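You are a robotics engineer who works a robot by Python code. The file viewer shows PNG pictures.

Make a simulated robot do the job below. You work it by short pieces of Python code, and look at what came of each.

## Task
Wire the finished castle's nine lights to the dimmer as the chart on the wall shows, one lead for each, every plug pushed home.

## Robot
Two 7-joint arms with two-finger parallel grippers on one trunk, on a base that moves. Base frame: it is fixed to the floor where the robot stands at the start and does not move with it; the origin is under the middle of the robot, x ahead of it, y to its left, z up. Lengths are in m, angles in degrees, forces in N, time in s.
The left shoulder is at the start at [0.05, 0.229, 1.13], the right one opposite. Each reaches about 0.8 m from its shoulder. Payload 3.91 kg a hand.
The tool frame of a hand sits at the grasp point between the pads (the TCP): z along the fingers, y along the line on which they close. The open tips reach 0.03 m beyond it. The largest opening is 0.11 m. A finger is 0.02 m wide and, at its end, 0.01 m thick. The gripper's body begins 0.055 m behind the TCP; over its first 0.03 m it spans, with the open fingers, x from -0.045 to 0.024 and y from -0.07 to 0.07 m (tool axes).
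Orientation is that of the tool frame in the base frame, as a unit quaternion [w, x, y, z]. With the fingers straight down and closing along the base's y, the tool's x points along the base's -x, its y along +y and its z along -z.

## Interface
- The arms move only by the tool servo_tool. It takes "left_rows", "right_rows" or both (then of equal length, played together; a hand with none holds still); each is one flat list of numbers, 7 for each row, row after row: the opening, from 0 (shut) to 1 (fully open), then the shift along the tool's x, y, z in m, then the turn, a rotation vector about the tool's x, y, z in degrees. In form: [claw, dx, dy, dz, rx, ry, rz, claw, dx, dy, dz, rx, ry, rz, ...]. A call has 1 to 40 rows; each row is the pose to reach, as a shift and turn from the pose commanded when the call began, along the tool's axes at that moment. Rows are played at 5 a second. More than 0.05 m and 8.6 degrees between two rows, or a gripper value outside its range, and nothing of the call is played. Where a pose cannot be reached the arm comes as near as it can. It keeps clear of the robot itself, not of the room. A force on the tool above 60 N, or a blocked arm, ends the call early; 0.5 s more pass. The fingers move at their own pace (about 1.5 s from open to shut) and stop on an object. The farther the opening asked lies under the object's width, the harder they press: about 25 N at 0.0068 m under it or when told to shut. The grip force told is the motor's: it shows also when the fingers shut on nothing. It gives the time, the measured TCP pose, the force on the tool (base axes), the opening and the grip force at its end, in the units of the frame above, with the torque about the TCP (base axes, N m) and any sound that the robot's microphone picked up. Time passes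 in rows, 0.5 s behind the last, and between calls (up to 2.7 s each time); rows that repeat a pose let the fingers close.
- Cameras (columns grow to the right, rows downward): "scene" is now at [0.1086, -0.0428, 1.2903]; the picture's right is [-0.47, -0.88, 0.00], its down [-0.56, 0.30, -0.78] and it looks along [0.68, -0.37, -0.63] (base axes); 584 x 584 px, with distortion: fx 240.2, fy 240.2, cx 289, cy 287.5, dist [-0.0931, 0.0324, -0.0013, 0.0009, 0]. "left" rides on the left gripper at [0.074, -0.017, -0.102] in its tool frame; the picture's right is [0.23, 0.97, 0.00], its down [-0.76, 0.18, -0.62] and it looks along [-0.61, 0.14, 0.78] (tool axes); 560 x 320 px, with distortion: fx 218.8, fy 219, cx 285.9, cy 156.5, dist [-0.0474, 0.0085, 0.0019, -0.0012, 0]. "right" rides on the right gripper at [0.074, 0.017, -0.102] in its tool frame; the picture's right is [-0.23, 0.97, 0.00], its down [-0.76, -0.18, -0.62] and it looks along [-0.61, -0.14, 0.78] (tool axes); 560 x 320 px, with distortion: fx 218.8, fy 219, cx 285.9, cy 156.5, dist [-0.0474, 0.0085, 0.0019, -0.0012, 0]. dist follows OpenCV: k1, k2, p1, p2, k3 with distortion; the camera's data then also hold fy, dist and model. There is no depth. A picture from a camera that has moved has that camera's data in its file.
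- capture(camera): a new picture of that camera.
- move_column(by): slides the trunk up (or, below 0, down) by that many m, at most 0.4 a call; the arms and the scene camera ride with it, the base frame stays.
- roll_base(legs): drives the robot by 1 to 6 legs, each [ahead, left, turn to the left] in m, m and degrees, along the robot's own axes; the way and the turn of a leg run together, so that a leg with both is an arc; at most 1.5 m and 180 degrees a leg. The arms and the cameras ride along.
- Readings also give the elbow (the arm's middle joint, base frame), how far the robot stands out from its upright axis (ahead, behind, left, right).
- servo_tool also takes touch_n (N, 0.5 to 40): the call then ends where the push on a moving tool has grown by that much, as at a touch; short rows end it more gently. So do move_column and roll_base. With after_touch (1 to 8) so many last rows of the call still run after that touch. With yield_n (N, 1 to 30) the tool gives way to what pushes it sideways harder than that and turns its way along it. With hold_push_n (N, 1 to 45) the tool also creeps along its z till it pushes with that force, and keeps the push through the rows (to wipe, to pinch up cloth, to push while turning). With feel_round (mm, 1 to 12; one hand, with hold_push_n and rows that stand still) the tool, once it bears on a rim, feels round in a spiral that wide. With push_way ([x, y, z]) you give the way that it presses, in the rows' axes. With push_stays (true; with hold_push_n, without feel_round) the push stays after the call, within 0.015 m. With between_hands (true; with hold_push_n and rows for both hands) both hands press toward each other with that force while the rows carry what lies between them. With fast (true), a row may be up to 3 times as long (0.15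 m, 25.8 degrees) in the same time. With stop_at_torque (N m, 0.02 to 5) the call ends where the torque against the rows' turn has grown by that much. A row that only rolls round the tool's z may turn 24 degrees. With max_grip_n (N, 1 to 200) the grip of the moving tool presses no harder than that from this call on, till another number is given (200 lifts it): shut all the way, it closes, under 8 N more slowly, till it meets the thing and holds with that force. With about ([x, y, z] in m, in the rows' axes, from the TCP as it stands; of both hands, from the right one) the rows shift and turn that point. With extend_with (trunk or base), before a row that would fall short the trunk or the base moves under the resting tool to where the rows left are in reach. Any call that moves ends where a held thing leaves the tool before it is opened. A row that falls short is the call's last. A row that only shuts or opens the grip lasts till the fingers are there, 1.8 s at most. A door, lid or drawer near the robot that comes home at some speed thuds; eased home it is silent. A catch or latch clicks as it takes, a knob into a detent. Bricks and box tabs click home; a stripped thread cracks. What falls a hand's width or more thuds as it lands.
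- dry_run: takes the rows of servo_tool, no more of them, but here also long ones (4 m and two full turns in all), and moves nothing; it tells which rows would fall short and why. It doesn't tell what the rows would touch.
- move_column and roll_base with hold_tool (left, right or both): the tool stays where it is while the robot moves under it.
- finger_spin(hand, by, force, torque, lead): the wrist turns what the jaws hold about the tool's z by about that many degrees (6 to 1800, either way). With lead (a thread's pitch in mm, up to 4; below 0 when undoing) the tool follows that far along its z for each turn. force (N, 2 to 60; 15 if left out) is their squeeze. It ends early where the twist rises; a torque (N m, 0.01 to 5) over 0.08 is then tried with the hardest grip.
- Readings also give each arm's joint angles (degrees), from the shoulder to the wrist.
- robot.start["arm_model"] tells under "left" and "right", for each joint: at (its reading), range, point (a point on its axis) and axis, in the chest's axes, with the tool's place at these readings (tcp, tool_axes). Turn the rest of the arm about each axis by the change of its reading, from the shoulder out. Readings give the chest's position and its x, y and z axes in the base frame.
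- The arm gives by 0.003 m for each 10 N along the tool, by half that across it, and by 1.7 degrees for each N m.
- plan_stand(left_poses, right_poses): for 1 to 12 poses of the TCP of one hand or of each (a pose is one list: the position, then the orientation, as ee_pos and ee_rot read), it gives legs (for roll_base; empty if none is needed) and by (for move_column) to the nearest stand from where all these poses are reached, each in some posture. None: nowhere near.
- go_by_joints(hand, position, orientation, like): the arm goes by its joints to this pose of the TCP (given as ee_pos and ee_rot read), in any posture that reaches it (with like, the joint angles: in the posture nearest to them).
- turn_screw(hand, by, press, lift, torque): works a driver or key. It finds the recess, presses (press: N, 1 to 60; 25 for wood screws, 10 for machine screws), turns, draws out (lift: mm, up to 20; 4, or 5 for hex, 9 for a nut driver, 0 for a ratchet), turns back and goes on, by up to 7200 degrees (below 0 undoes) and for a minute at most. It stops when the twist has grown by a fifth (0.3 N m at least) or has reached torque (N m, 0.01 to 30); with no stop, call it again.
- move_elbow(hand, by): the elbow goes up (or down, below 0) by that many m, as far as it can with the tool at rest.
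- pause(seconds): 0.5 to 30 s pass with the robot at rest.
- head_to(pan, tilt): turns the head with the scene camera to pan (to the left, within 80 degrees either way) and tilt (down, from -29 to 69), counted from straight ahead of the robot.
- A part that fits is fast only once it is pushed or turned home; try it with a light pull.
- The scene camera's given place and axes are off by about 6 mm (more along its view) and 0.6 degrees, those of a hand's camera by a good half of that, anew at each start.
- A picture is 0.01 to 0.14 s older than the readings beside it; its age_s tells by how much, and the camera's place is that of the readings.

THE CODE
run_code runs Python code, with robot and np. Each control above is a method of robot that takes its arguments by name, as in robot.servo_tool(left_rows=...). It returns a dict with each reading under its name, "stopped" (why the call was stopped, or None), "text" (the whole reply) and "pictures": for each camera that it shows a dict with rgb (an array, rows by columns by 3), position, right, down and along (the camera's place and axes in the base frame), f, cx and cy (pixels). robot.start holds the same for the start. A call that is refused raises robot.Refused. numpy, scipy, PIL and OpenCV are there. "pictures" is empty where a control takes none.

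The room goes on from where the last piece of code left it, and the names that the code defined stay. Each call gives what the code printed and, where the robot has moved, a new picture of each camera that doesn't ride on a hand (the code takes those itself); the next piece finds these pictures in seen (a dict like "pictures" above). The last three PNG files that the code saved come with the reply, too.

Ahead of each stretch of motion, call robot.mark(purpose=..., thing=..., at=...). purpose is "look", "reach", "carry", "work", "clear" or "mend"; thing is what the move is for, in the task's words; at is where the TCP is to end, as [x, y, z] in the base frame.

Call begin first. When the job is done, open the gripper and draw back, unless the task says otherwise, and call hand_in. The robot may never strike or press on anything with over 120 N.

Request:
begin()

```text
The code runs in /workdir/runs/start0.
clock: 0.0
left_ee_pos: [0.4143, -0.0386, 1.0941]
left_ee_rot: [0.001, 0.0, 1.0, 0.0]
left_ft_force: [0.8, -0.2, -0.2]
left_torque: [0.0, -0.01, 0.03]
left_opening: 0.1101
left_finger_force: 0.0
left_joint angles: [107.0, 6.9, -82.7, 84.5, 106.2, -100.6, 80.2]
left_elbow: [0.3439, 0.2486, 1.2234]
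right_ee_pos: [0.2796, -0.3911, 1.0938]
right_ee_rot: [0.001, 0.0, 1.0, 0.0]
right_ft_force: [-0.1, -0.3, -0.2]
right_torque: [-0.03, -0.03, 0.0]
right_opening: 0.1101
right_finger_force: 0.0
right_joint angles: [42.7, 95.0, -11.8, 124.3, -68.1, 112.9, -143.6]
right_elbow: [0.0467, -0.5388, 1.1624]
trunk travel left (down, up): [-0.35, 0.153]
robot x, y, heading: [-0.0003, 0.0002, -0.3]
stands out: [0.46, 0.295, 0.304, 0.603]
chest position: [-0.0001, 0.0001, 1.1294]
chest axes: [[1.0, 0.0, 0.0], [0.0, 1.0, 0.0], [0.0, 0.0, 1.0]]
head pan, tilt: [-28.4, 39.1]
at 0 s; pictures: scene
```

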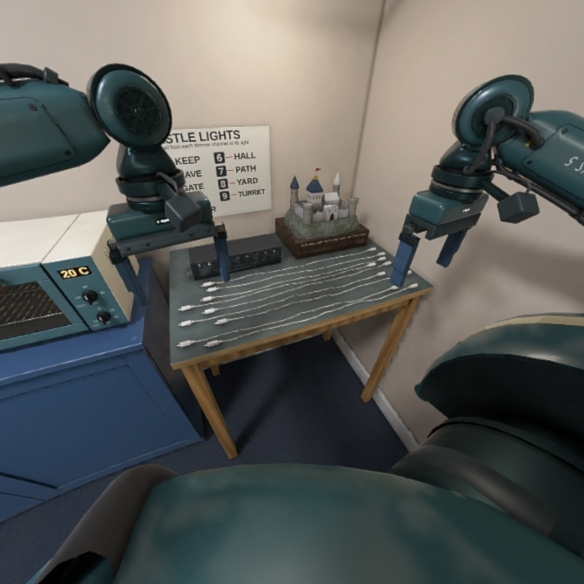

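```python
import numpy as np, cv2
from PIL import Image
print(robot.start.keys())
for k,v in robot.start.items():
    if k not in('pictures','text'): print(k,v)
P={}
for c in ['scene','left','right']:
    r=robot.capture(camera=c)
    p=r['pictures'][c]; P[c]=p
    print({k:v for k,v in p.items() if k!='rgb'})
    im=Image.fromarray(p['rgb']); 
    if c=='scene': im=im.crop((130,100,450,400)).resize((1280,1200),Image.LANCZOS)
    else: im=im.resize((1120,640),Image.LANCZOS)
    im.save(f'{c}.png')
```

```text
dict_keys(['stopped', 'text', 'clock', 'left_ee_pos', 'left_ee_rot', 'left_ft_force', 'left_torque', 'left_opening', 'left_finger_force', 'left_joint angles', 'left_elbow', 'right_ee_pos', 'right_ee_rot', 'right_ft_force', 'right_torque', 'right_opening', 'right_finger_force', 'right_joint angles', 'right_elbow', 'trunk travel left (down, up)', 'robot x, y, heading', 'stands out', 'chest position', 'chest axes', 'head pan, tilt', 'pictures', 'arm_model'])
stopped None
clock 0.0
left_ee_pos [0.4143, -0.0386, 1.0941]
left_ee_rot [0.001, 0.0, 1.0, 0.0]
left_ft_force [0.8, -0.2, -0.2]
left_torque [0.0, -0.01, 0.03]
left_opening 0.1101
left_finger_force 0.0
left_joint angles [107.0, 6.9, -82.7, 84.5, 106.2, -100.6, 80.2]
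left_elbow [0.3439, 0.2486, 1.2234]
right_ee_pos [0.2796, -0.3911, 1.0938]
right_ee_rot [0.001, 0.0, 1.0, 0.0]
right_ft_force [-0.1, -0.3, -0.2]
right_torque [-0.03, -0.03, 0.0]
right_opening 0.1101
right_finger_force 0.0
right_joint angles [42.7, 95.0, -11.8, 124.3, -68.1, 112.9, -143.6]
right_elbow [0.0467, -0.5388, 1.1624]
trunk travel left (down, up) [-0.35, 0.153]
robot x, y, heading [-0.0003, 0.0002, -0.3]
stands out [0.46, 0.295, 0.304, 0.603]
chest position [-0.0001, 0.0001, 1.1294]
chest axes [[1.0, 0.0, 0.0], [0.0, 1.0, 0.0], [0.0, 0.0, 1.0]]
head pan, tilt [-28.4, 39.1]
arm_model {'left': {'at': [107.03, 6.95, -82.68, 84.54, 106.22, -100.58, 80.23], 'range': [[-66.0, 170.0], [-23.0, 147.0], [-147.0, 147.0], [2.0, 144.0], [-164.0, 164.0], [-115.0, 115.0], [-172.0, 172.0]], 'point': [[0.05, 0.1646, 0.0], [0.05, 0.229, 0.0], [0.1383, 0.2403, 0.027], [0.3458, 0.2468, 0.0933], [0.3806, 0.1581, 0.1164], [0.4148, -0.0395, 0.1539], [0.4148, -0.0395, 0.0989]], 'axis': [[0.0, -1.0, 0.0], [-0.2929, 0.0, 0.9561], [-0.9491, -0.121, -0.2908], [0.3053, -0.1265, -0.9438], [-0.1674, 0.9686, -0.1839], [-0.9854, -0.1703, 0.0], [-0.0001, 0.0003, 1.0]], 'slides': [False, False, False, False, False, False, False], 'tcp': [0.4148, -0.0395, -0.0361], 'tool_axes': [[-1.0, -0.0007, -0.0001], [-0.0007, 1.0, -0.0003], [0.0001, -0.0003, -1.0]]}, 'right': {'at': [42.73, 95.05, -11.81, 124.33, -68.1, 112.86, -143.58], 'range': [[-66.0, 170.0], [-23.0, 147.0], [-147.0, 147.0], [2.0, 144.0], [-164.0, 164.0], [-115.0, 115.0], [-172.0, 172.0]], 'point': [[0.05, -0.1646, 0.0], [0.05, -0.229, 0.0], [0.0445, -0.3216, 0.006], [0.0487, -0.5382, 0.0303], [0.1285, -0.5023, 0.0745], [0.2798, -0.3907, 0.1537], [0.2798, -0.3907, 0.0987]], 'axis': [[0.0, -1.0, 0.0], [-0.7346, 0.0, -0.6785], [-0.0597, -0.9961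, 0.0646], [-0.5112, 0.0861, 0.8552], [0.7417, 0.5469, 0.3883], [-0.5936, 0.8048, 0.0003], [-0.0003, 0.0001, -1.0]], 'slides': [False, False, False, False, False, False, False], 'tcp': [0.2798, -0.3907, -0.0363], 'tool_axes': [[-1.0, 0.0001, 0.0003], [0.0001, 1.0, 0.0001], [-0.0003, 0.0001, -1.0]]}}
{'position': array([ 0.1086, -0.0428,  1.2903]), 'right': array([-0.4749, -0.88  ,  0.    ]), 'down': array([-0.555 ,  0.2995, -0.7761]), 'along': array([ 0.6829, -0.3686, -0.6307]), 'f': 240.2, 'cx': 289.0, 'cy': 287.5, 'fy': 240.2, 'dist': array([-0.0931,  0.0324, -0.0013,  0.0009,  0.    ]), 'model': 'radial', 'age_s': 0.015}
{'position': array([ 0.3407, -0.0564,  1.1956]), 'right': array([-2.269e-01,  9.739e-01, -4.000e-04]), 'down': array([0.7619, 0.1778, 0.6228]), 'along': array([ 0.6066,  0.141 , -0.7824]), 'f': 218.8, 'cx': 285.9, 'cy': 156.5, 'fy': 219.0, 'dist': array([-0.0474,  0.0085,  0.0019, -0.0012,  0.    ]), 'model': 'radial', 'age_s': 0.024}
{'position': array([ 0.2078, -0.3742,  1.1952]), 'right': array([2.256e-01, 9.742e-01, 8.000e-04]), 'down': array([ 0.7625, -0.1771,  0.6222]), 'along': array([ 0.6063, -0.1399, -0.7828]), 'f': 218.8, 'cx': 285.9, 'cy': 156.5, 'fy': 219.0, 'dist': array([-0.0474,  0.0085,  0.0019, -0.0012,  0.    ]), 'model': 'radial', 'age_s': 0.047}
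at 0 s; pictures: scene.png, left.png, right.png
```

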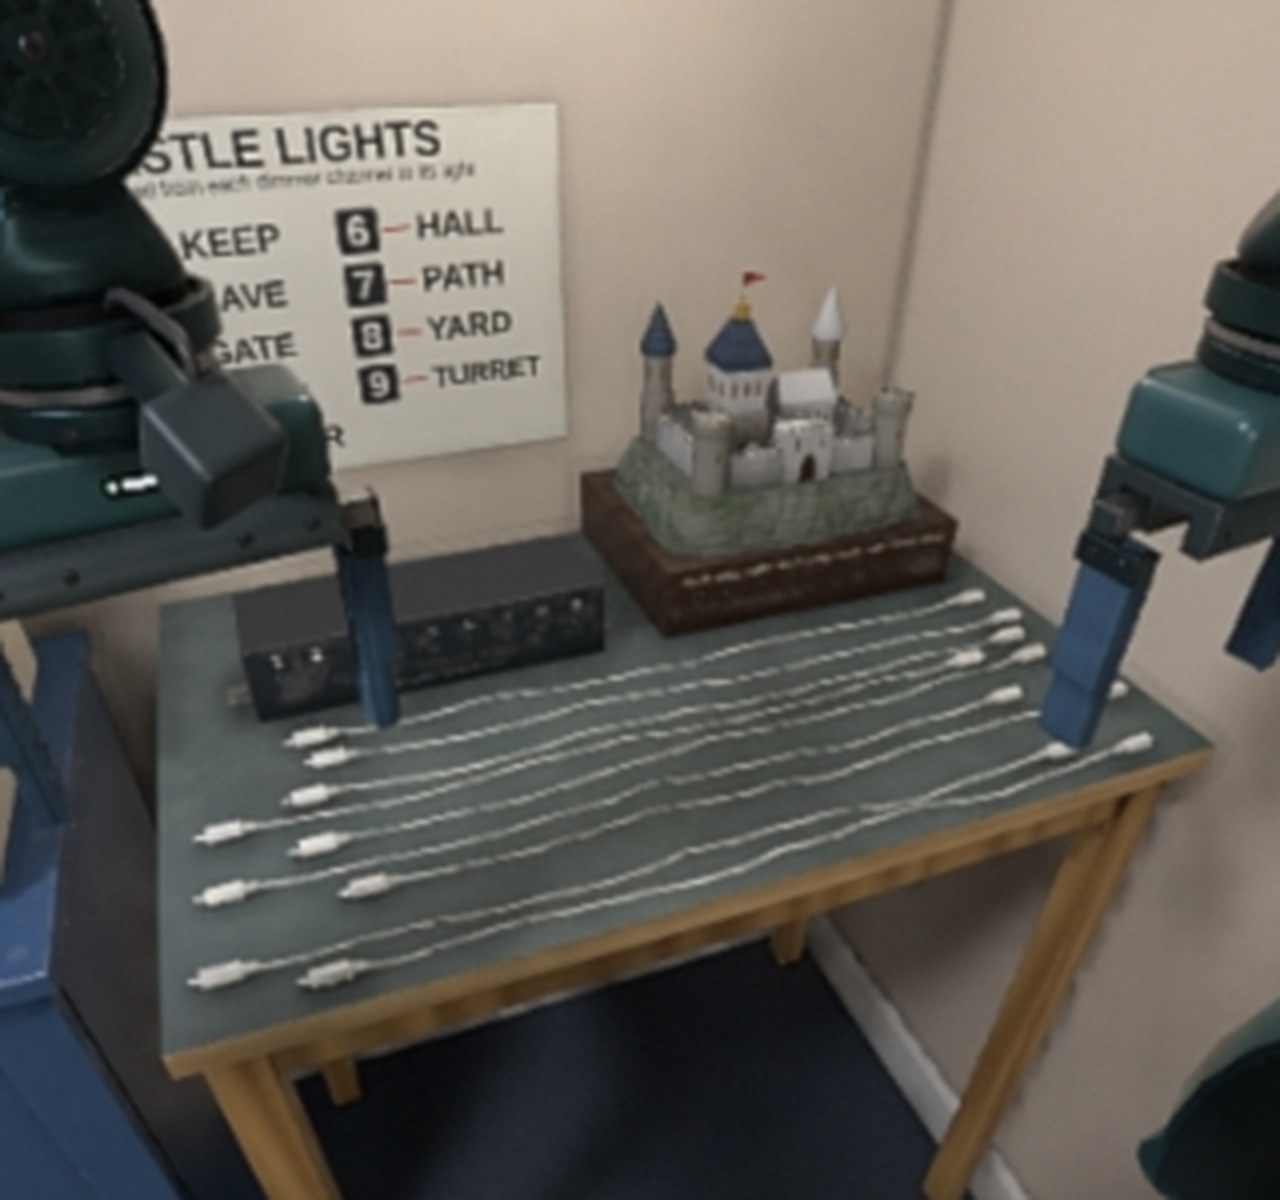

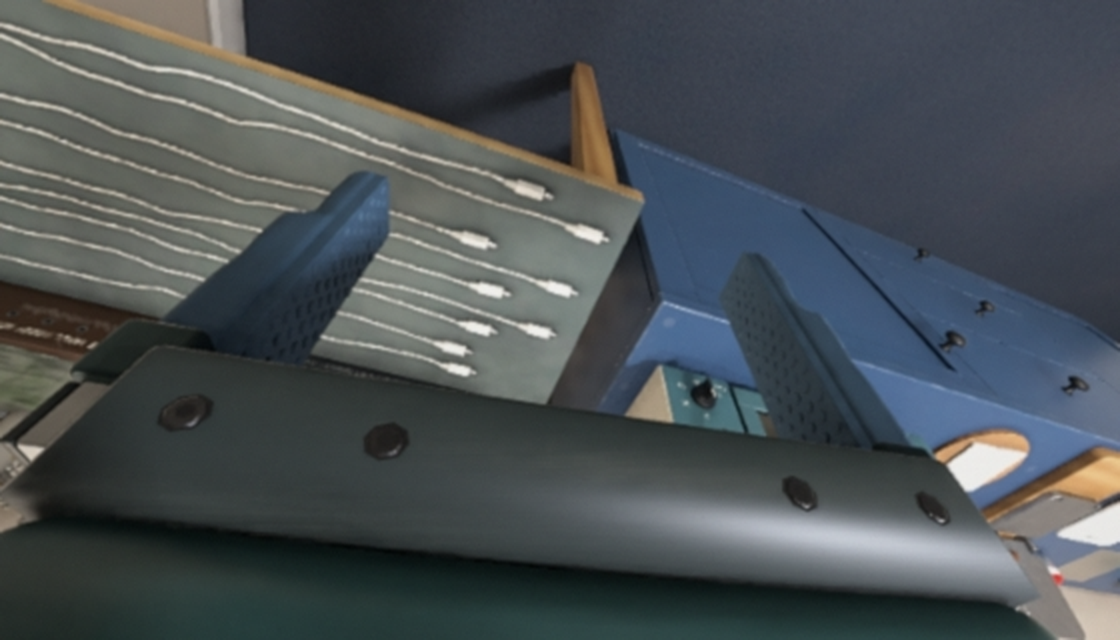

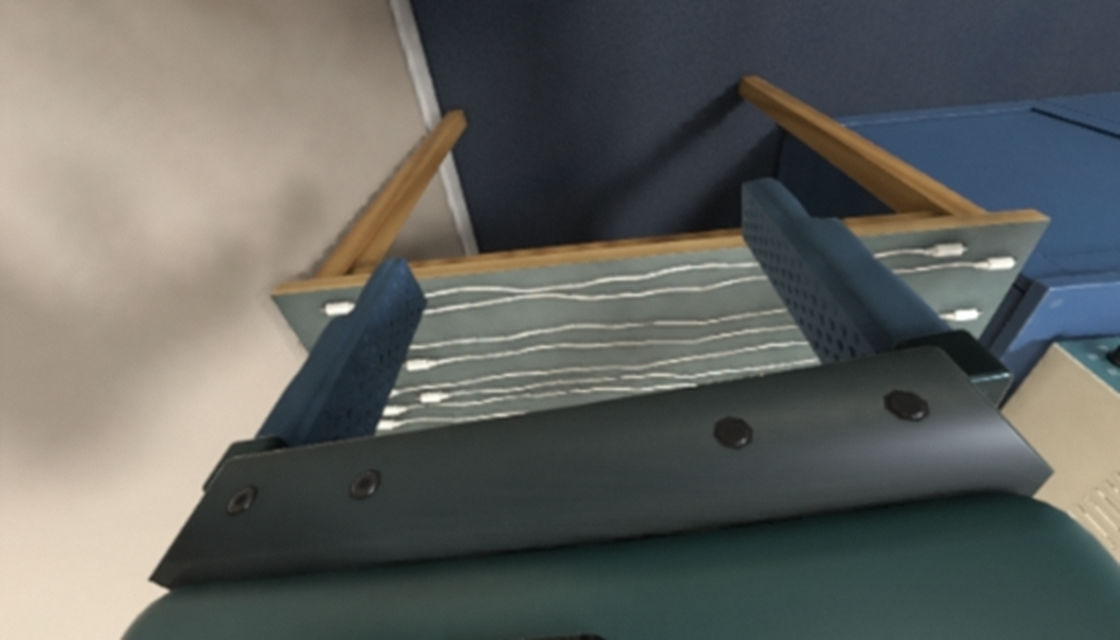

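```python
import pickle
from scipy.spatial.transform import Rotation as Rot
from scipy.optimize import least_squares
def KD(p): return np.array([[p['f'],0,p['cx']],[0,p.get('fy',p['f']),p['cy']],[0,0,1.]]), np.array(p['dist'],float)
def CR(p):
    M=np.array([p['right'],p['down'],p['along']]).T
    u,s,vt=np.linalg.svd(M); return u@vt
def ray(p,u,v):
    K,D=KD(p)
    n=cv2.undistortPointsIter(np.array([[[u,v]]],float),K,D,None,None,(3,50,1e-9))[0,0]
    d=CR(p)@np.array([n[0],n[1],1.]); return np.array(p['position']),d/np.linalg.norm(d)
def proj(p,X):
    K,D=KD(p); X=np.atleast_2d(np.array(X,float))
    Xc=(X-p['position'])@CR(p)
    return cv2.projectPoints(Xc,np.zeros(3),np.zeros(3),K,D)[0][:,0,:]
def onz(p,u,v,z):
    o,d=ray(p,u,v); return o+d*(z-o[2])/d[2]
def onplane(p,u,v,P0,n):
    o,d=ray(p,u,v); return o+d*np.dot(P0-o,n)/np.dot(d,n)
def tri(obs):
    A=np.zeros((3,3));b=np.zeros(3);R=[]
    for p,u,v in obs:
        o,d=ray(p,u,v);M=np.eye(3)-np.outer(d,d);A+=M;b+=M@o;R.append((o,M))
    X=np.linalg.solve(A,b); return X,[round(float(np.linalg.norm(M@(X-o))),4) for o,M in R]
def crop(p,box,s,name,grid=0):
    im=Image.fromarray(p['rgb']).crop(box); im=im.resize((im.width*s,im.height*s),Image.BICUBIC)
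    im.save(name); return im
S0,L0,R0=P['scene'],P['left'],P['right']
def sc(u,v): return (130+u/4-0.5,100+v/4-0.5)
print('NL',tri([(S0,*sc(167,1057)),(L0,321.5,97.5),(R0,524,108.5)]))
print('NR',tri([(S0,*sc(1213,747)),(R0,135.5,146.5)]))
print('plug',tri([(S0,*sc(332,974)),(L0,264,95),(R0,474,124)]))
print('plug',tri([(S0,*sc(222,975)),(L0,292.5,116),(R0,497.5,131)]))
print('plugR',tri([(S0,*sc(1133,742)),(R0,169,154)]))
```

```text
NL (array([0.48927328, 0.04483217, 0.82145498]), [0.01, 0.0057, 0.005])
NR (array([ 0.42917247, -0.80031108,  0.76954638]), [0.0054, 0.0054])
plug (array([ 0.50051501, -0.05522971,  0.82966912]), [0.0079, 0.0042, 0.005])
plug (array([0.53294411, 0.00453916, 0.82504718]), [0.009, 0.0048, 0.0049])
plugR (array([ 0.45953574, -0.71965039,  0.78458191]), [0.0044, 0.0044])
at 0 s; pictures: none, as the robot has not moved
```

```python
for z in (0.80,0.82):
    print('z',z)
    for n,uv in dict(NL=(167,1057),NR=(1213,747),FL=(161,605),dimL=(260,722),dimR=(605,653),casL=(667,636),casR=(947,580),casBL=(584,535),p1L=(312,738),p1R=(967,597)).items():
        print(n,onz(S0,*sc(*uv),z).round(3))
    print('R NL,NR',onz(R0,524,108.5,z).round(3),onz(R0,135.5,146.5,z).round(3),'L NL',onz(L0,321.5,97.5,z).round(3), onz(L0,24,0,z).round(3))
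for n,uv in dict(legL=(234,457),legR=(366,401),wall=(415,447),wall2=(335,338)).items(): print(n,onz(S0,*uv,0).round(3))
print(onz(R0,374,38,0),onz(R0,229,56,0),onz(L0,291,32,0))
crop(S0,(170,190,380,300),6,'a.png')
```

```text
z 0.8
NL [0.519 0.054 0.8  ]
NR [ 0.416 -0.756  0.8  ]
FL [ 1.082 -0.011  0.8  ]
dimL [ 0.828 -0.064  0.8  ]
dimR [ 0.782 -0.372  0.8  ]
casL [ 0.78  -0.437  0.8  ]
casR [ 0.738 -0.752  0.8  ]
casBL [ 1.01 -0.46  0.8 ]
p1L [ 0.785 -0.099  0.8  ]
p1R [ 0.701 -0.745  0.8  ]
R NL,NR [0.501 0.061 0.8  ] [ 0.408 -0.77   0.8  ] L NL [0.492 0.049 0.8  ] [ 0.438 -0.445  0.8  ]
z 0.82
NL [0.502 0.05  0.82 ]
NR [ 0.403 -0.727  0.82 ]
FL [ 1.043 -0.013  0.82 ]
dimL [ 0.799 -0.063  0.82 ]
dimR [ 0.755 -0.358  0.82 ]
casL [ 0.753 -0.421  0.82 ]
casR [ 0.712 -0.723  0.82 ]
casBL [ 0.973 -0.443  0.82 ]
p1L [ 0.757 -0.097  0.82 ]
p1R [ 0.677 -0.717  0.82 ]
R NL,NR [0.486 0.039 0.82 ] [ 0.398 -0.75   0.82 ] L NL [0.484 0.043 0.82 ] [ 0.434 -0.425  0.82 ]
legL [0.522 0.027 0.   ]
legR [ 0.436 -0.699  0.   ]
wall [ 0.141 -0.751 -0.   ]
wall2 [ 0.877 -0.813  0.   ]
[0.5003851  0.00822089 0.        ] [ 0.42117964 -0.72387927  0.        ] [0.50795843 0.00797602 0.        ]
at 0 s; pictures: a.png
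```

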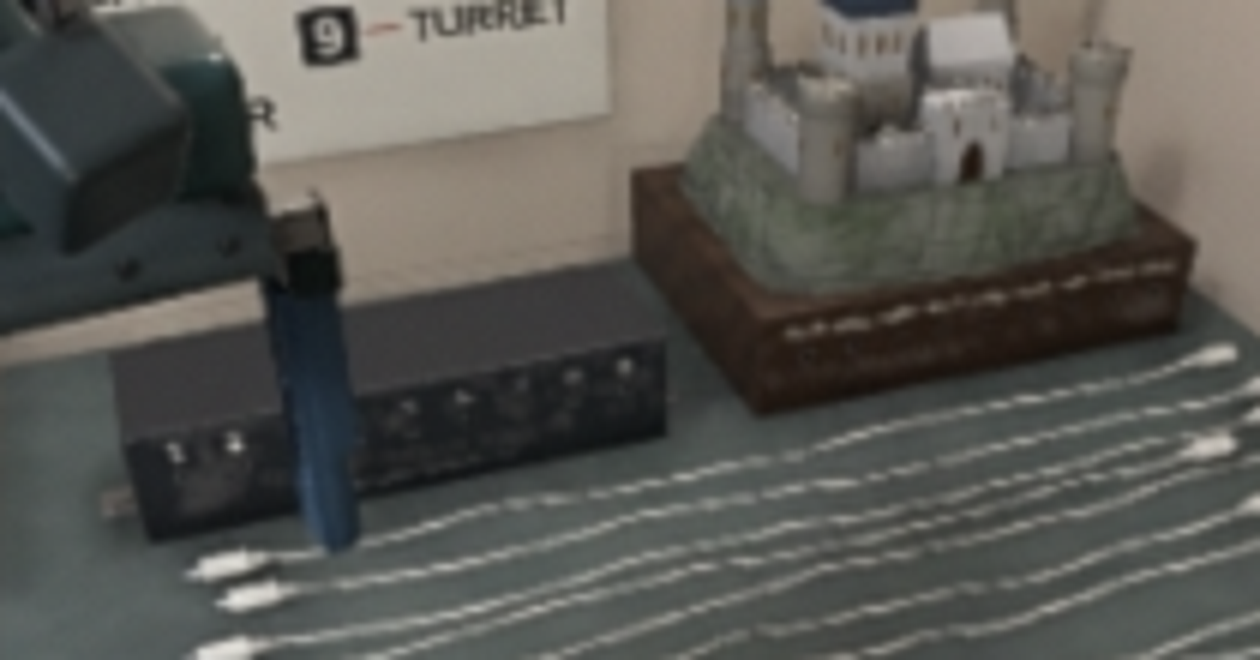

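```python
AM=robot.start['arm_model']
def fk(h,q,chest=np.zeros(3),CRm=np.eye(3)):
    m=AM[h];R=np.eye(3);t=np.zeros(3);pts=[];axs=[]
    for i in range(7):
        p=np.array(m['point'][i]);a=np.array(m['axis'][i]);a=a/np.linalg.norm(a)
        pts.append(R@p+t);axs.append(R@a)
        Ri=Rot.from_rotvec(a*np.radians(q[i]-m['at'][i])).as_matrix()
        t=R@(p-Ri@p)+t;R=R@Ri
    tcp=R@np.array(m['tcp'])+t; Rt=R@np.array(m['tool_axes']).T
    return CRm@tcp+chest,CRm@Rt,np.array(pts)@CRm.T+chest,np.array(axs)@CRm.T
def Rtool(yaw,tilt,roll=0):
    # plug axis direction yaw (deg, base), hand leaning back by tilt
    R0=np.diag([-1.,1,-1])
    return Rot.from_euler('z',yaw,degrees=True).as_matrix()@Rot.from_euler('x',roll,degrees=True).as_matrix()@Rot.from_euler('y',-tilt,degrees=True).as_matrix()@R0
print(Rtool(0,25).round(2))
def quat(R): x,y,z,w=Rot.from_matrix(R).as_quat(); return [w,x,y,z]
def Rq(q): return Rot.from_quat([q[1],q[2],q[3],q[0]]).as_matrix()
def ik(h,p,R,q0,chest,CRm=np.eye(3),elbow=None,w=0.02):
    rg=np.array(AM[h]['range'])
    def f(q):
        t,Rt,pts,_=fk(h,q,chest,CRm)
        r=list((t-p)*10)+list(Rot.from_matrix(Rt@R.T).as_rotvec()*2)
        if elbow is not None: r+=list((pts[3]-elbow)*w)
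        else: r+=list((q-q0)*1e-4)
        return r
    s=least_squares(f,np.clip(q0,rg[:,0]+1,rg[:,1]-1),bounds=(rg[:,0],rg[:,1]))
    t,Rt,pts,_=fk(h,s.x,chest,CRm)
    return s.x,np.linalg.norm(t-p),np.degrees(np.linalg.norm(Rot.from_matrix(Rt@R.T).as_rotvec())),pts[3]
ch=np.array([0,0,1.13])
# robot frame at stand: table front 0.32 ahead, left table edge at +0.29
np.set_printoptions(precision=3,suppress=True,linewidth=160)
for nm,h,g,yaw in [('near R','right',(0.36,-0.47,0.815),-90),('far R','right',(0.60,-0.47,0.815),-90),('sock R9','right',(0.615,-0.46,0.835),0),('sock R1','right',(0.615,-0.19,0.835),0),
                   ('near L','left',(0.36,0.25,0.815),90),('far L','left',(0.60,0.17,0.815),90),('sock L1','left',(0.615,0.18,0.835),0),('sock L9','left',(0.615,-0.09,0.835),0)]:
    R=Rtool(yaw,22);p=np.array(g)-R[:,2]*0.023
    sg=1 if h=='left' else -1
    for e in [(0.2,0.25*sg,0.85),(0.2,0.45*sg,1.0),(0.2,0.6*sg,1.2),(0.2,0.35*sg,1.4)]:
        best=None
        for q0 in ([50,30,-50,80,100,-80,40],[50,30,-50,80,-80,80,-100],[50,30,-50,80,0,60,0],[50,30,-50,80,0,-60,0]):
            r=ik(h,p,R,np.array(q0,float),ch,elbow=np.array(e))
            if r[1]<0.002 and r[2]<1: print(nm,r[0].round(0),r[3]); 
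```

```text
. -147.  113.   67.  -75.  133.] [ 0.135 -0.526  1.159]
near R [ 119.   75. -147.  113.   67.  -75.  133.] [ 0.135 -0.526  1.159]
near R [ 119.   75. -147.  113. -113.   75.  -47.] [ 0.135 -0.526  1.159]
near R [ 119.   75. -147.  113. -113.   75.  -47.] [ 0.135 -0.526  1.159]
near R [ 119.   75. -147.  113.   67.  -75.  133.] [ 0.135 -0.526  1.159]
far R [ 57.  12.  13.  41. -26. -92.  70.] [ 0.315 -0.298  0.984]
far R [  59.   27.  -29.   41. -164.   93.  -95.] [ 0.301 -0.36   1.002]
far R [  59.   27.  -29.   41. -164.   93.  -95.] [ 0.301 -0.36   1.002]
far R [ 57.  12.  13.  41. -26. -92.  70.] [ 0.315 -0.298  0.984]
far R [ 66.  33. -55.  41.  39. -89.  93.] [ 0.3   -0.385  1.031]
far R [  66.   33.  -55.   41. -141.   89.  -87.] [ 0.3   -0.385  1.031]
far R [  66.   33.  -55.   41. -141.   89.  -87.] [ 0.3   -0.385  1.031]
far R [ 66.  33. -55.  41.  39. -89.  93.] [ 0.3   -0.385  1.031]
far R [  85.   35. -111.   41.   83.  -75.  101.] [ 0.313 -0.392  1.101]
far R [  85.   35. -110.   41.  -97.   75.  -79.] [ 0.313 -0.392  1.101]
far R [  85.   35. -110.   41.  -97.   75.  -79.] [ 0.313 -0.392  1.101]
far R [  85.   35. -111.   41.   83.  -75.  101.] [ 0.313 -0.392  1.101]
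far R [  96.   28. -147.   41.  114.  -63.   99.] [ 0.329 -0.365  1.14 ]
far R [  96.   28. -147.   41.  -66.   63.  -81.] [ 0.329 -0.365  1.14 ]
far R [  96.   28. -147.   41.  -66.   63.  -81.] [ 0.329 -0.365  1.14 ]
far R [  96.   28. -147.   41.  114.  -63.   99.] [ 0.329 -0.365  1.14 ]
sock R9 [ 49.  14.  25.  61.   0. -91. -29.] [ 0.286 -0.314  0.947]
sock R9 [  83.   55.  -98.   61.  -90.   54. -172.] [ 0.243 -0.471  1.104]
sock R9 [ 49.  14.  25.  61.   0. -91. -29.] [ 0.286 -0.314  0.947]
sock R9 [ 49.  14.  25.  61.   0. -91. -29.] [ 0.286 -0.314  0.947]
sock R9 [ 52.  46. -37.  61.  56. -75.   0.] [ 0.236 -0.445  1.007]
sock R9 [  83.   55.  -98.   61.  -90.   54. -172.] [ 0.243 -0.471  1.104]
sock R9 [ 52.  46. -37.  61.  56. -75.   0.] [ 0.236 -0.445  1.007]
sock R9 [ 52.  46. -37.  61.  56. -75.   0.] [ 0.236 -0.445  1.007]
sock R9 [  94.   52. -120.   61.  103.  -47.    6.] [ 0.253 -0.464  1.136]
sock R9 [  83.   55.  -98.   61.  -90.   54. -172.] [ 0.243 -0.471  1.104]
sock R9 [  94.   52. -120.   61.  103.  -47.    6.] [ 0.253 -0.464  1.136]
sock R9 [  94.   52. -120.   61.  103.  -47.    6.] [ 0.253 -0.464  1.136]
sock R9 [ 106.   45. -147.   61.  127.  -37.   -1.] [ 0.272 -0.441  1.177]
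sock R9 [  83.   55.  -99.   61.  -90.   54. -172.] [ 0.243 -0.471  1.104]
sock R9 [ 106.   45. -147.   61.  127.  -37.   -1.] [ 0.272 -0.441  1.177]
sock R9 [ 106.   45. -147.   61.  127.  -37.   -1.] [ 0.272 -0.441  1.177]
sock R1 [ 40.   2. -10.  79.   5. -97.   9.] [ 0.266 -0.235  0.907]
sock R1 [  43.   10.  -20.   79. -164.   95. -162.] [ 0.271 -0.276  0.917]
sock R1 [ 40.   2. -10.  79.   5. -97.   9.] [ 0.266 -0.235  0.907]
sock R1 [ 40.   2. -10.  79.   5. -97.   9.] [ 0.266 -0.235  0.907]
sock R1 [ 62.  31. -63.  79.  50. -79.  42.] [ 0.298 -0.373  1.01 ]
sock R1 [  62.   31.  -63.   79. -130.   79. -138.] [ 0.298 -0.373  1.01 ]
sock R1 [ 62.  31. -63.  79.  50. -79.  42.] [ 0.298 -0.373  1.01 ]
sock R1 [ 62.  31. -63.  79.  50. -79.  42.] [ 0.298 -0.373  1.01 ]
sock R1 [  89.   33. -107.   79.   75.  -58.   53.] [ 0.321 -0.381  1.121]
sock R1 [  89.   33. -107.   79. -105.   58. -127.] [ 0.321 -0.381  1.121]
sock R1 [  89.   33. -107.   79.   75.  -58.   53.] [ 0.321 -0.381  1.121]
sock R1 [  89.   33. -107.   79.   75.  -58.   53.] [ 0.321 -0.381  1.121]
sock R1 [ 110.   18. -147.   79.  104.  -34.   54.] [ 0.335 -0.316  1.218]
sock R1 [ 110.   18. -147.   79.  -76.   34. -126.] [ 0.335 -0.316  1.218]
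sock R1 [ 110.   18. -147.   79.  104.  -34.   54.] [ 0.335 -0.316  1.218]
sock R1 [ 110.   18. -147.   79.  104.  -34.   54.] [ 0.335 -0.316  1.218]
near L [  52.   47.  -70.  121.   55. -115.  156.] [0.233 0.442 0.997]
near L [  52.   47.  -70.  121. -125.  115.  -24.] [0.233 0.442 0.997]
near L [  52.   47.  -70.  121. -125.  115.  -24.] [0.233 0.442 0.997]
near L [  52.   47.  -70.  121.   55. -115.  156.] [0.233 0.442 0.997]
near L [  52.   47.  -70.  121. -125.  115.  -24.] [0.233 0.442 0.997]
near L [  52.   47.  -70.  121. -125.  115.  -24.] [0.233 0.442 0.997]
near L [  90.   46. -114.  121.   73.  -91.  168.] [0.28  0.438 1.123]
near L [  90.   46. -114.  121. -107.   91.  -12.] [0.28  0.438 1.123]
near L [  90.   46. -114.  121. -107.   91.  -12.] [0.28  0.438 1.123]
near L [ 108.   36. -136.  121.   81.  -74.  172.] [0.3   0.4   1.196]
near L [ 116.   28. -147.  121.  -93.   63.   -7.] [0.309 0.363 1.238]
near L [ 116.   28. -147.  121.  -93.   63.   -7.] [0.309 0.363 1.238]
far L [  57.   -7.  -20.   45.   -9. -107.  104.] [0.317 0.184 0.977]
far L [  61.    1.  -42.   45. -164.  106.  -66.] [0.329 0.219 0.994]
far L [  61.    1.  -42.   45. -164.  106.  -66.] [0.329 0.219 0.994]
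far L [  57.   -7.  -20.   45.   -9. -107.  104.] [0.317 0.184 0.977]
far L [  70.    7.  -70.   45.   46. -100.  124.] [0.344 0.247 1.032]
far L [  70.    7.  -70.   45. -134.  100.  -56.] [0.344 0.247 1.032]
far L [  70.    7.  -70.   45. -134.  100.  -56.] [0.344 0.247 1.032]
far L [  70.    7.  -70.   45.   46. -100.  124.] [0.344 0.247 1.032]
far L [  83.    7. -104.   45.   79.  -89.  130.] [0.357 0.25  1.089]
far L [  83.    8. -104.   45. -101.   89.  -50.] [0.357 0.25  1.089]
far L [  83.    8. -104.   45. -101.   89.  -50.] [0.357 0.25  1.089]
far L [  83.    7. -104.   45.   79.  -89.  130.] [0.357 0.25  1.089]
far L [  97.   -2. -147.   45.  121.  -72.  127.] [0.359 0.206 1.15 ]
far L [  97.   -2. -147.   45.  -59.   72.  -53.] [0.359 0.206 1.15 ]
far L [  97.   -2. -147.   45.  -59.   72.  -53.] [0.359 0.206 1.15 ]
far L [  97.   -2. -147.   45.  121.  -72.  127.] [0.359 0.206 1.15 ]
sock L1 [ 41.   1. -11.  79.   5. -97.  10.] [0.267 0.233 0.908]
sock L1 [  43.    9.  -22.   79. -164.   95. -161.] [0.273 0.273 0.918]
sock L1 [ 41.   1. -11.  79.   5. -97.  10.] [0.267 0.233 0.908]
sock L1 [ 41.   1. -11.  79.   5. -97.  10.] [0.267 0.233 0.908]
sock L1 [ 63.  30. -64.  79.  50. -80.  43.] [0.301 0.367 1.01 ]
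sock L1 [  63.   30.  -64.   79. -130.   80. -137.] [0.301 0.367 1.01 ]
sock L1 [ 63.  30. -64.  79.  50. -80.  43.] [0.301 0.367 1.01 ]
sock L1 [ 63.  30. -64.  79.  50. -80.  43.] [0.301 0.367 1.01 ]
sock L1 [  89.   32. -107.   79.   74.  -59.   54.] [0.324 0.375 1.12 ]
sock L1 [  89.   32. -107.   79. -106.   59. -126.] [0.324 0.375 1.12 ]
sock L1 [  89.   32. -107.   79.   74.  -59.   54.] [0.324 0.375 1.12 ]
sock L1 [  89.   32. -107.   79.   74.  -59.   54.] [0.324 0.375 1.12 ]
sock L1 [ 110.   17. -147.   79.  105.  -34.   55.] [0.337 0.308 1.219]
sock L1 [ 110.   17. -147.   79.  -75.   34. -125.] [0.337 0.308 1.219]
sock L1 [ 110.   17. -147.   79.  105.  -34.   55.] [0.337 0.308 1.219]
sock L1 [ 110.   17. -147.   79.  105.  -34.   55.] [0.337 0.308 1.219]
sock L9 [ 60. -23. -36.  39.   7. -82.  40.] [0.303 0.098 1.005]
sock L9 [  63.  -20.  -45.   39. -164.   81. -136.] [0.311 0.109 1.011]
sock L9 [ 60. -23. -36.  39.   7. -82.  40.] [0.303 0.098 1.005]
sock L9 [ 60. -23. -36.  39.   7. -82.  40.] [0.303 0.098 1.005]
sock L9 [ 72. -15. -73.  39.  45. -76.  53.] [0.333 0.132 1.045]
sock L9 [  72.  -15.  -73.   39. -135.   76. -127.] [0.333 0.132 1.045]
sock L9 [ 72. -15. -73.  39.  45. -76.  53.] [0.333 0.132 1.045]
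sock L9 [ 72. -15. -73.  39.  45. -76.  53.] [0.333 0.132 1.045]
sock L9 [  83.  -14. -102.   39.   75.  -66.   59.] [0.343 0.134 1.092]
sock L9 [  83.  -14. -102.   39. -105.   66. -121.] [0.343 0.134 1.092]
sock L9 [  83.  -14. -102.   39.   75.  -66.   59.] [0.343 0.134 1.092]
sock L9 [  83.  -14. -102.   39.   75.  -66.   59.] [0.343 0.134 1.092]
sock L9 [  97.  -23. -144.   39.  122.  -50.   56.] [0.331 0.098 1.148]
sock L9 [  97.  -23. -144.   39.  -57.   50. -124.] [0.331 0.098 1.148]
sock L9 [  97.  -23. -144.   39.  122.  -50.   56.] [0.331 0.098 1.148]
sock L9 [  97.  -23. -144.   39.  122.  -50.   56.] [0.331 0.098 1.148]
at 0 s; pictures: none, as the robot has not moved
```

```python
r=robot.dry_run(right_rows=[1,-0.1,0.1,0.05,0,0,0])
print(r)
print('cab floor corner',onz(L0,306,64,0),onz(S0,203,441,0))
print('cab top corner',tri([(L0,331,149),(R0,513,139),(S0,*sc(50,985))]))
print('oven corner',tri([(L0,331.5,182),(R0,526,172),(S0,130,322)]))
crop(S0,(0,150,220,480),4,'a.png')
```

```text
{'stopped': None, 'text': 'every row is in reach', 'every row is in reach': '', 'pictures': {}}
cab floor corner [0.637 0.121 0.   ] [0.657 0.14  0.   ]
cab top corner (array([0.632, 0.125, 0.761]), [0.0022, 0.011, 0.0127])
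oven corner (array([0.694, 0.139, 0.812]), [0.0033, 0.004, 0.0057])
at 0 s; pictures: scene, a.png
```

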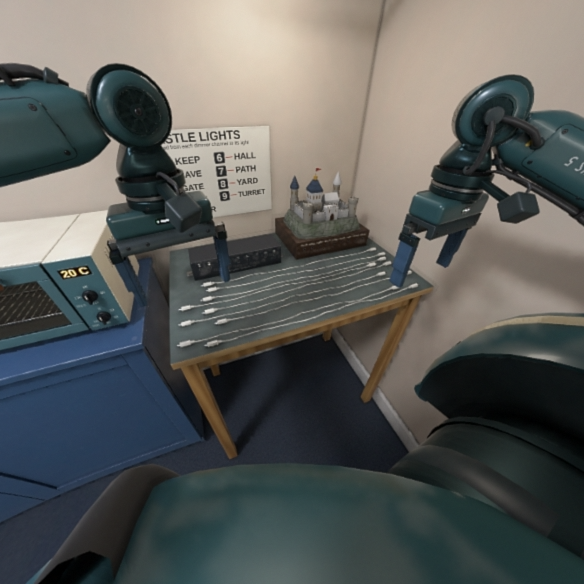

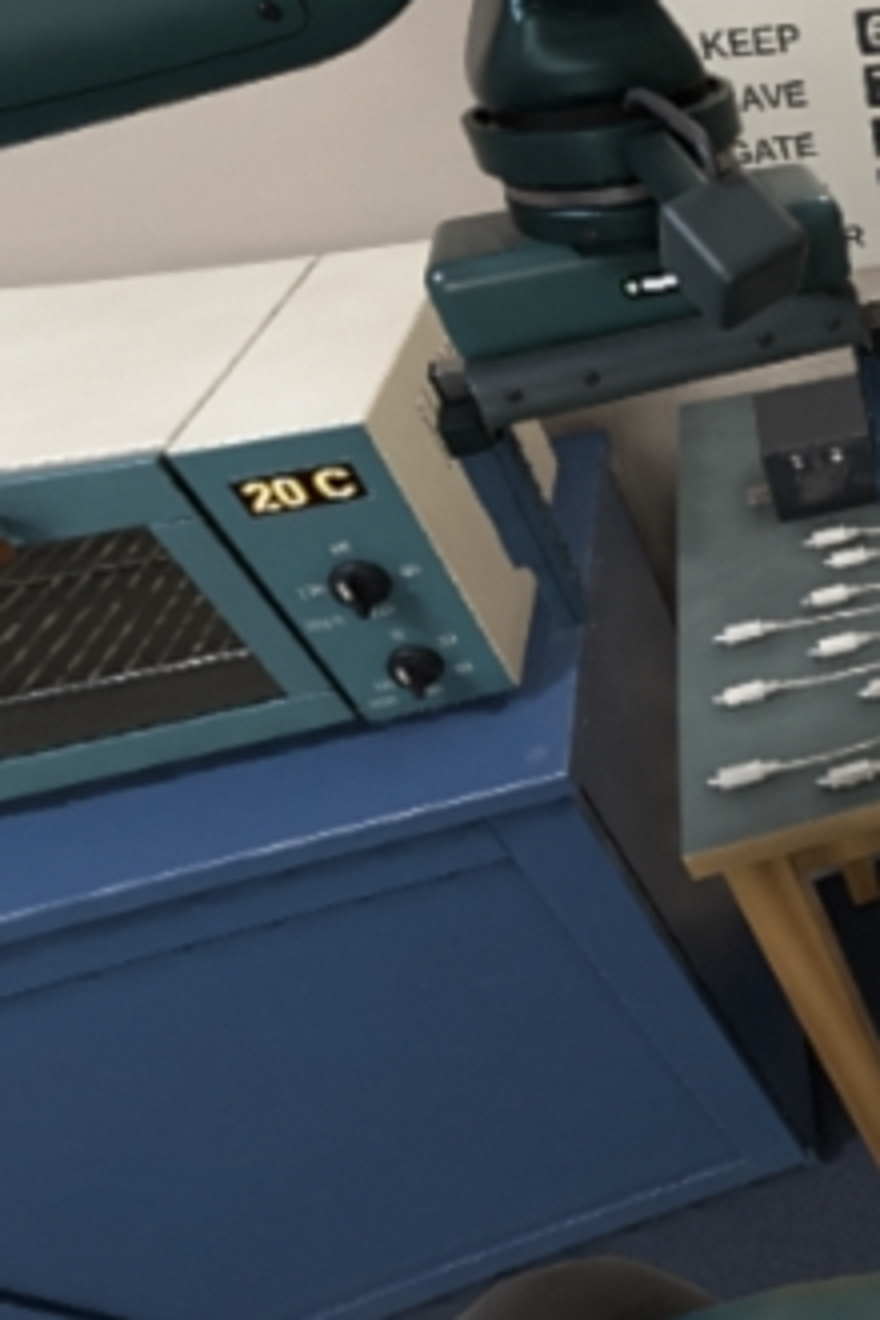

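```python
ZT=0.805
Lp=[(312,738),(328,757),(309,795),(222,833),(318,846),(222,894),(368,886),(222,975),(332,974)]
Rp=[(967,597),(1003,616),(1008,636),(965,658),(1028,653),(1005,694),(1110,690),(1058,750),(1133,742)]
th=np.radians(-6.5); RT=Rot.from_euler('z',th).as_matrix(); O=onz(S0,*sc(167,1057),ZT); O[2]=0
toT=lambda X:(np.array(X)-O)@RT
LT=np.array([toT(onz(S0,*sc(*u),ZT+0.007)) for u in Lp]);RTp=np.array([toT(onz(S0,*sc(*u),ZT+0.007)) for u in Rp])
print(O);print(np.c_[LT[:,:2],RTp[:,:2],LT[:,1]-RTp[:,1]])
for n,uv in dict(NR=(1213,747),dimL=(260,722),dimR=(605,653),casL=(667,636),casR=(947,580)).items(): print(n,toT(onz(S0,*sc(*uv),ZT)))
def ikf(h,p,R,q0,chest,CRm=np.eye(3),it=30,j3=None):
    q=np.array(q0,float)
    if j3 is not None:q[2]=j3
    for _ in range(it):
        t,Rt,pts,ax=fk(h,q,chest,CRm)
        e=np.r_[p-t,Rot.from_matrix(R@Rt.T).as_rotvec()*0.3]
        if np.linalg.norm(e)<2e-4:break
        J=np.vstack([np.cross(ax,t-pts).T,ax.T*0.3])
        if j3 is not None:J[:,2]=0
        dq=J.T@np.linalg.solve(J@J.T+1e-4*np.eye(6),e)
        q+=np.degrees(dq*min(1,0.4/np.abs(dq).max()))
    return q,np.linalg.norm(e),pts
def options(h,p,R,chest,CRm):
    out=[];rg=np.array(AM[h]['range'])
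    q=np.array([60,20,-60,70,45,-85,60.])
    for seq in (range(-60,-150,-14),range(-46,45,14)):
        qq=q.copy()
        for j3 in seq:
            q2,e,pts=ikf(h,p,R,qq,chest,CRm,j3=j3)
            if e<1e-3:
                qq=q2
                out.append((q2,min((q2-rg[:,0]).min(),(rg[:,1]-q2).min()),pts[3]))
    return out
poses=[('R1','right',RTp[0],-90),('R5','right',RTp[4],-90),('R9','right',RTp[8],-90),('sR9','right',(0.295,-0.76,ZT+0.03),0),('sR1','right',(0.295,-0.49,ZT+0.03),0),
('L1','left',LT[0],90),('L7','left',LT[6],90),('L9','left',LT[8],90),('sL1','left',(0.295,-0.11,ZT+0.03),0),('sL9','left',(0.295,-0.37,ZT+0.03),0)]
for X,Y,hd,zc in [(-0.32,-0.29,0,1.13),(-0.32,-0.29,0,1.20),(-0.34,-0.32,0,1.17),(-0.32,-0.25,-10,1.17),(-0.32,-0.32,0,1.24)]:
    print('stand',X,Y,hd,zc);C=Rot.from_euler('z',hd,degrees=True).as_matrix()
    for nm,h,g,yaw in poses:
        R=Rtool(yaw,20);p=np.array(g)-R[:,2]*0.023
        o=[a for a in options(h,p,R,np.array([X,Y,zc]),C) if a[1]>3]
        o.sort(key=lambda a:a[0][2])
        print(' ',nm,' '.join(f"{a[0][2]:.0f}:{a[1]:.0f}"+(f"/{(a[2][1]+0.84)*100:.0f}" if h=='right' else '') for a in o))
```

```text
[0.515 0.053 0.   ]
[[ 0.269 -0.121  0.259 -0.757  0.636]
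 [ 0.239 -0.13   0.216 -0.768  0.637]
 [ 0.198 -0.11   0.184 -0.748  0.638]
 [ 0.179 -0.045  0.168 -0.686  0.642]
 [ 0.14  -0.11   0.154 -0.747  0.637]
 [ 0.116 -0.041  0.109 -0.684  0.643]
 [ 0.088 -0.137  0.079 -0.776  0.64 ]
 [ 0.045 -0.037  0.03  -0.675  0.638]
 [ 0.021 -0.102  0.014 -0.741  0.638]]
NR [-0.011 -0.809  0.805]
dimL [ 0.318 -0.082  0.805]
dimR [ 0.306 -0.389  0.805]
casL [ 0.312 -0.454  0.805]
casR [ 0.305 -0.768  0.805]
stand -0.32 -0.29 0 1.13
  R1 -130:17/14 -116:31/13 -102:37/13 -88:33/13 -74:29/13 -60:25/14 -46:21/15 -32:18/16 -18:16/19 -4:16/21 10:17/24 24:20/27 38:25/30
  R5 -130:17/7 -116:31/6 -102:33/6 -88:29/5 -74:25/6 -60:20/6 -46:15/7 -32:10/9 -18:5/12 24:6/29 38:14/35
  R9 -130:17/2 -116:25/2 -102:25/1 -88:25/1 -74:25/1 -60:24/2 -46:24/2 -32:23/2 -18:18/2 -4:9/5 38:4/36
  sR9 -130:17/10 -116:31/9 -102:45/8 -88:55/8 -74:51/9 -60:46/9 -46:42/10 -32:37/11 -18:32/13 -4:28/16 10:25/19 24:24/23 38:25/26
  sR1 -130:17/19 -116:31/17 -102:45/16 -88:46/16 -74:40/17 -60:33/18 -46:27/20 -32:22/23 -18:18/28 -4:17/33 10:11/38
  L1 -130:17 -116:31 -102:26 -88:21 -74:15 -60:11 -46:7 -32:6 -18:6 -4:8 10:3
  L7 -102:4 -88:7
  L9 
  sL1 -130:17 -116:31 -102:45 -88:45 -74:39 -60:32 -46:26 -32:21 -18:18 -4:17 10:8
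  sL9 -130:5 -116:8 -102:10 -88:10 -74:10 -60:7 -46:4
stand -0.32 -0.29 0 1.2
  R1 -130:17/17 -116:31/16 -102:39/15 -88:39/15 -74:37/15 -60:34/16 -46:31/17 -32:29/18 -18:28/20 -4:28/22 10:29/24 24:31/27 38:27/29
  R5 -130:17/8 -116:31/7 -102:42/7 -88:37/7 -74:32/7 -60:28/8 -46:24/9 -32:19/10 -18:15/13 -4:12/18 10:12/23 24:16/29 38:17/34
  R9 -130:17/2 -116:31/2 -102:31/2 -88:31/2 -74:31/2 -60:31/2 -46:31/3 -32:27/3 -18:22/5 -4:13/9 10:6/17 24:7/28 38:13/36
  sR9 -130:17/11 -116:31/11 -102:45/10 -88:47/10 -74:47/10 -60:47/11 -46:47/12 -32:46/13 -18:42/15 -4:38/17 10:36/20 24:35/22 38:34/25
  sR1 -130:17/21 -116:31/19 -102:45/18 -88:53/18 -74:47/18 -60:41/19 -46:36/21 -32:32/24 -18:28/28 -4:22/33 10:12/38 24:3/42
  L1 -130:17 -116:28 -102:29 -88:28 -74:24 -60:21 -46:18 -32:17 -18:16 -4:10 10:5
  L7 -102:6 -88:11 -74:6
  L9 -88:4 -74:4
  sL1 -130:17 -116:31 -102:45 -88:52 -74:46 -60:40 -46:35 -32:31 -18:28 -4:19 10:10
  sL9 -116:3 -102:4 -88:5 -74:4
stand -0.34 -0.32 0 1.17
  R1 -130:17/15 -116:31/15 -102:38/14 -88:37/14 -74:33/14 -60:30/15 -46:27/16 -32:25/17 -18:24/19 -4:24/21 10:25/23 24:28/25 38:24/27
  R5 -130:17/7 -116:31/6 -102:37/5 -88:32/5 -74:27/5 -60:22/6 -46:17/7 -32:12/9 -18:8/12 -4:6/17 10:8/23 24:13/29 38:13/33
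  R9 -130:17/0 -116:29/-0 -102:29/-0 -88:29/-0 -74:29/-0 -60:26/-0 -46:22/0 -32:17/1 -18:10/3 38:6/37
  sR9 -130:17/10 -116:31/9 -102:45/8 -88:48/8 -74:48/8 -60:48/9 -46:46/10 -32:41/11 -18:38/13 -4:34/16 10:32/18 24:32/21 38:30/24
  sR1 -130:17/20 -116:31/18 -102:45/17 -88:49/17 -74:44/18 -60:38/19 -46:33/21 -32:29/24 -18:26/28 -4:18/32 10:9/36
  L1 -130:17 -116:30 -102:31 -88:28 -74:24 -60:20 -46:18 -32:17 -18:17 -4:14 10:9 24:5
  L7 -130:6 -116:7 -102:10 -88:14 -74:6
  L9 -102:4 -88:8 -74:5
  sL1 -130:17 -116:31 -102:45 -88:51 -74:45 -60:40 -46:35 -32:30 -18:27 -4:23 10:14 24:6
  sL9 -130:7 -116:9 -102:10 -88:10 -74:10 -60:8 -46:6
stand -0.32 -0.25 -10 1.17
  R1 
  R5 -130:17/13 -116:31/12 -102:40/11 -88:35/11 -74:30/12 -60:25/13 -46:21/14 -32:17/17 -18:15/20 -4:14/24 10:16/28 24:20/32 38:14/35
  R9 -130:17/6 -116:31/6 -102:37/6 -88:34/6 -74:30/6 -60:26/7 -46:22/7 -32:17/9 -18:11/12 -4:5/17 10:3/25 24:8/33 38:9/40
  sR9 
  sR1 -130:17/25 -116:31/23 -102:43/22 -88:43/22 -74:42/23 -60:39/24 -46:35/26 -32:30/29 -18:23/32 -4:15/36 10:7/40
  L1 -130:17 -116:29 -102:28 -88:22 -74:16 -60:11 -46:7 -32:5 -18:4 -4:6 10:9
  L7 
  L9 
  sL1 -130:17 -116:31 -102:45 -88:47 -74:41 -60:35 -46:29 -32:24 -18:20 -4:18 10:15 24:4
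  sL9 -130:13 -116:16 -102:18 -88:19 -74:18 -60:16 -46:12 -32:8
stand -0.32 -0.32 0 1.24
  R1 -130:17/16 -116:31/15 -102:35/15 -88:35/15 -74:35/15 -60:35/15 -46:35/16 -32:34/18 -18:33/19 -4:33/21 10:34/23 24:29/25 38:25/27
  R5 -130:17/7 -116:31/6 -102:44/6 -88:39/5 -74:34/6 -60:30/6 -46:25/8 -32:21/10 -18:18/13 -4:16/18 10:17/23 24:22/28 38:14/33
  R9 -130:17/1 -116:26/1 -102:29/0 -88:32/0 -74:34/0 -60:33/1 -46:30/1 -32:25/3 -18:19/5 -4:13/11 10:11/20 24:15/29 38:7/37
  sR9 -130:17/10 -116:31/9 -102:45/9 -88:46/8 -74:46/9 -60:46/9 -46:46/10 -32:46/12 -18:46/14 -4:43/16 10:40/19 24:36/21 38:31/24
  sR1 -130:17/21 -116:31/19 -102:45/18 -88:49/18 -74:48/18 -60:45/19 -46:40/21 -32:34/24 -18:27/28 -4:18/32 10:9/36
  L1 -130:17 -116:28 -102:30 -88:30 -74:30 -60:28 -46:25 -32:22 -18:18 -4:14 10:9 24:5
  L7 -116:5 -102:9 -88:14 -74:12 -60:6 -4:4
  L9 -102:3 -88:9 -74:11 -60:5 -4:6
  sL1 -130:17 -116:31 -102:45 -88:53 -74:52 -60:47 -46:42 -32:38 -18:32 -4:23 10:14 24:6
  sL9 -130:6 -116:8 -102:9 -88:9 -74:9 -60:7 -46:5
at 0 s; pictures: none, as the robot has not moved
```

```python
ch=np.array([0,0,1.13])
Rr=Rtool(-25,20);pr=np.array([0.46,-0.32,0.96])
for j3 in (-40,-25,-10):
    q,e,pts=ikf('right',pr,Rr,[55,20,-25,80,25,-88,50],ch,j3=j3);print(q.round(0),e,pts[3])
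q1,e,pts=ikf('right',pr,Rr,[55,20,-25,80,25,-88,50],ch,j3=-25)
q0=np.array(robot.start['right_joint angles'])
for s in np.linspace(0,1,11):
    t,R,pts,_=fk('right',q0+(q1-q0)*s,ch);print(t,pts[3],pts[5])
Rl=Rtool(20,20);pl=np.array([0.47,0.11,0.96])
for j3 in (-90,-70,-50):
    q,e,pts=ikf('left',pl,Rl,[70,20,-70,80,45,-88,70],ch,j3=j3);print(q.round(0),e,pts[3])
```

```text
[  51.   58.  -40.  116.   58. -105.   66.] 5.59061222581267e-06 [ 0.196 -0.484  1.03 ]
[  41.   49.  -25.  116.   49. -114.   59.] 2.6615870714149397e-06 [ 0.203 -0.456  0.982]
[  35.   33.  -10.  116.   32. -125.   44.] 9.236633297813026e-05 [ 0.215 -0.395  0.926]
[ 0.28  -0.391  1.094] [ 0.049 -0.538  1.16 ] [ 0.28  -0.391  1.284]
[ 0.321 -0.304  1.102] [ 0.066 -0.539  1.141] [ 0.294 -0.391  1.269]
[ 0.353 -0.235  1.15 ] [ 0.083 -0.538  1.122] [ 0.309 -0.388  1.254]
[ 0.386 -0.206  1.218] [ 0.1   -0.534  1.103] [ 0.322 -0.384  1.238]
[ 0.428 -0.219  1.276] [ 0.117 -0.529  1.084] [ 0.336 -0.377  1.223]
[ 0.479 -0.262  1.297] [ 0.133 -0.521  1.066] [ 0.349 -0.368  1.208]
[ 0.529 -0.312  1.27 ] [ 0.148 -0.512  1.048] [ 0.361 -0.357  1.193]
[ 0.562 -0.346  1.2  ] [ 0.163 -0.501  1.03 ] [ 0.373 -0.344  1.178]
[ 0.563 -0.355  1.106] [ 0.177 -0.487  1.014] [ 0.384 -0.329  1.164]
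[ 0.526 -0.341  1.018] [ 0.19  -0.472  0.997] [ 0.393 -0.311  1.151]
[ 0.46 -0.32  0.96] [ 0.203 -0.456  0.982] [ 0.401 -0.293  1.139]
[ 91.  32. -90. 109.  71. -93.  97.] 0.00019052758113113224 [0.324 0.376 1.137]
[  74.   29.  -70.  109.   60. -107.   90.] 3.137476132808076e-05 [0.321 0.364 1.061]
[  58.   21.  -50.  109.   43. -121.   78.] 8.162970561412959e-05 [0.307 0.324 0.983]
at 0 s; pictures: none, as the robot has not moved
```

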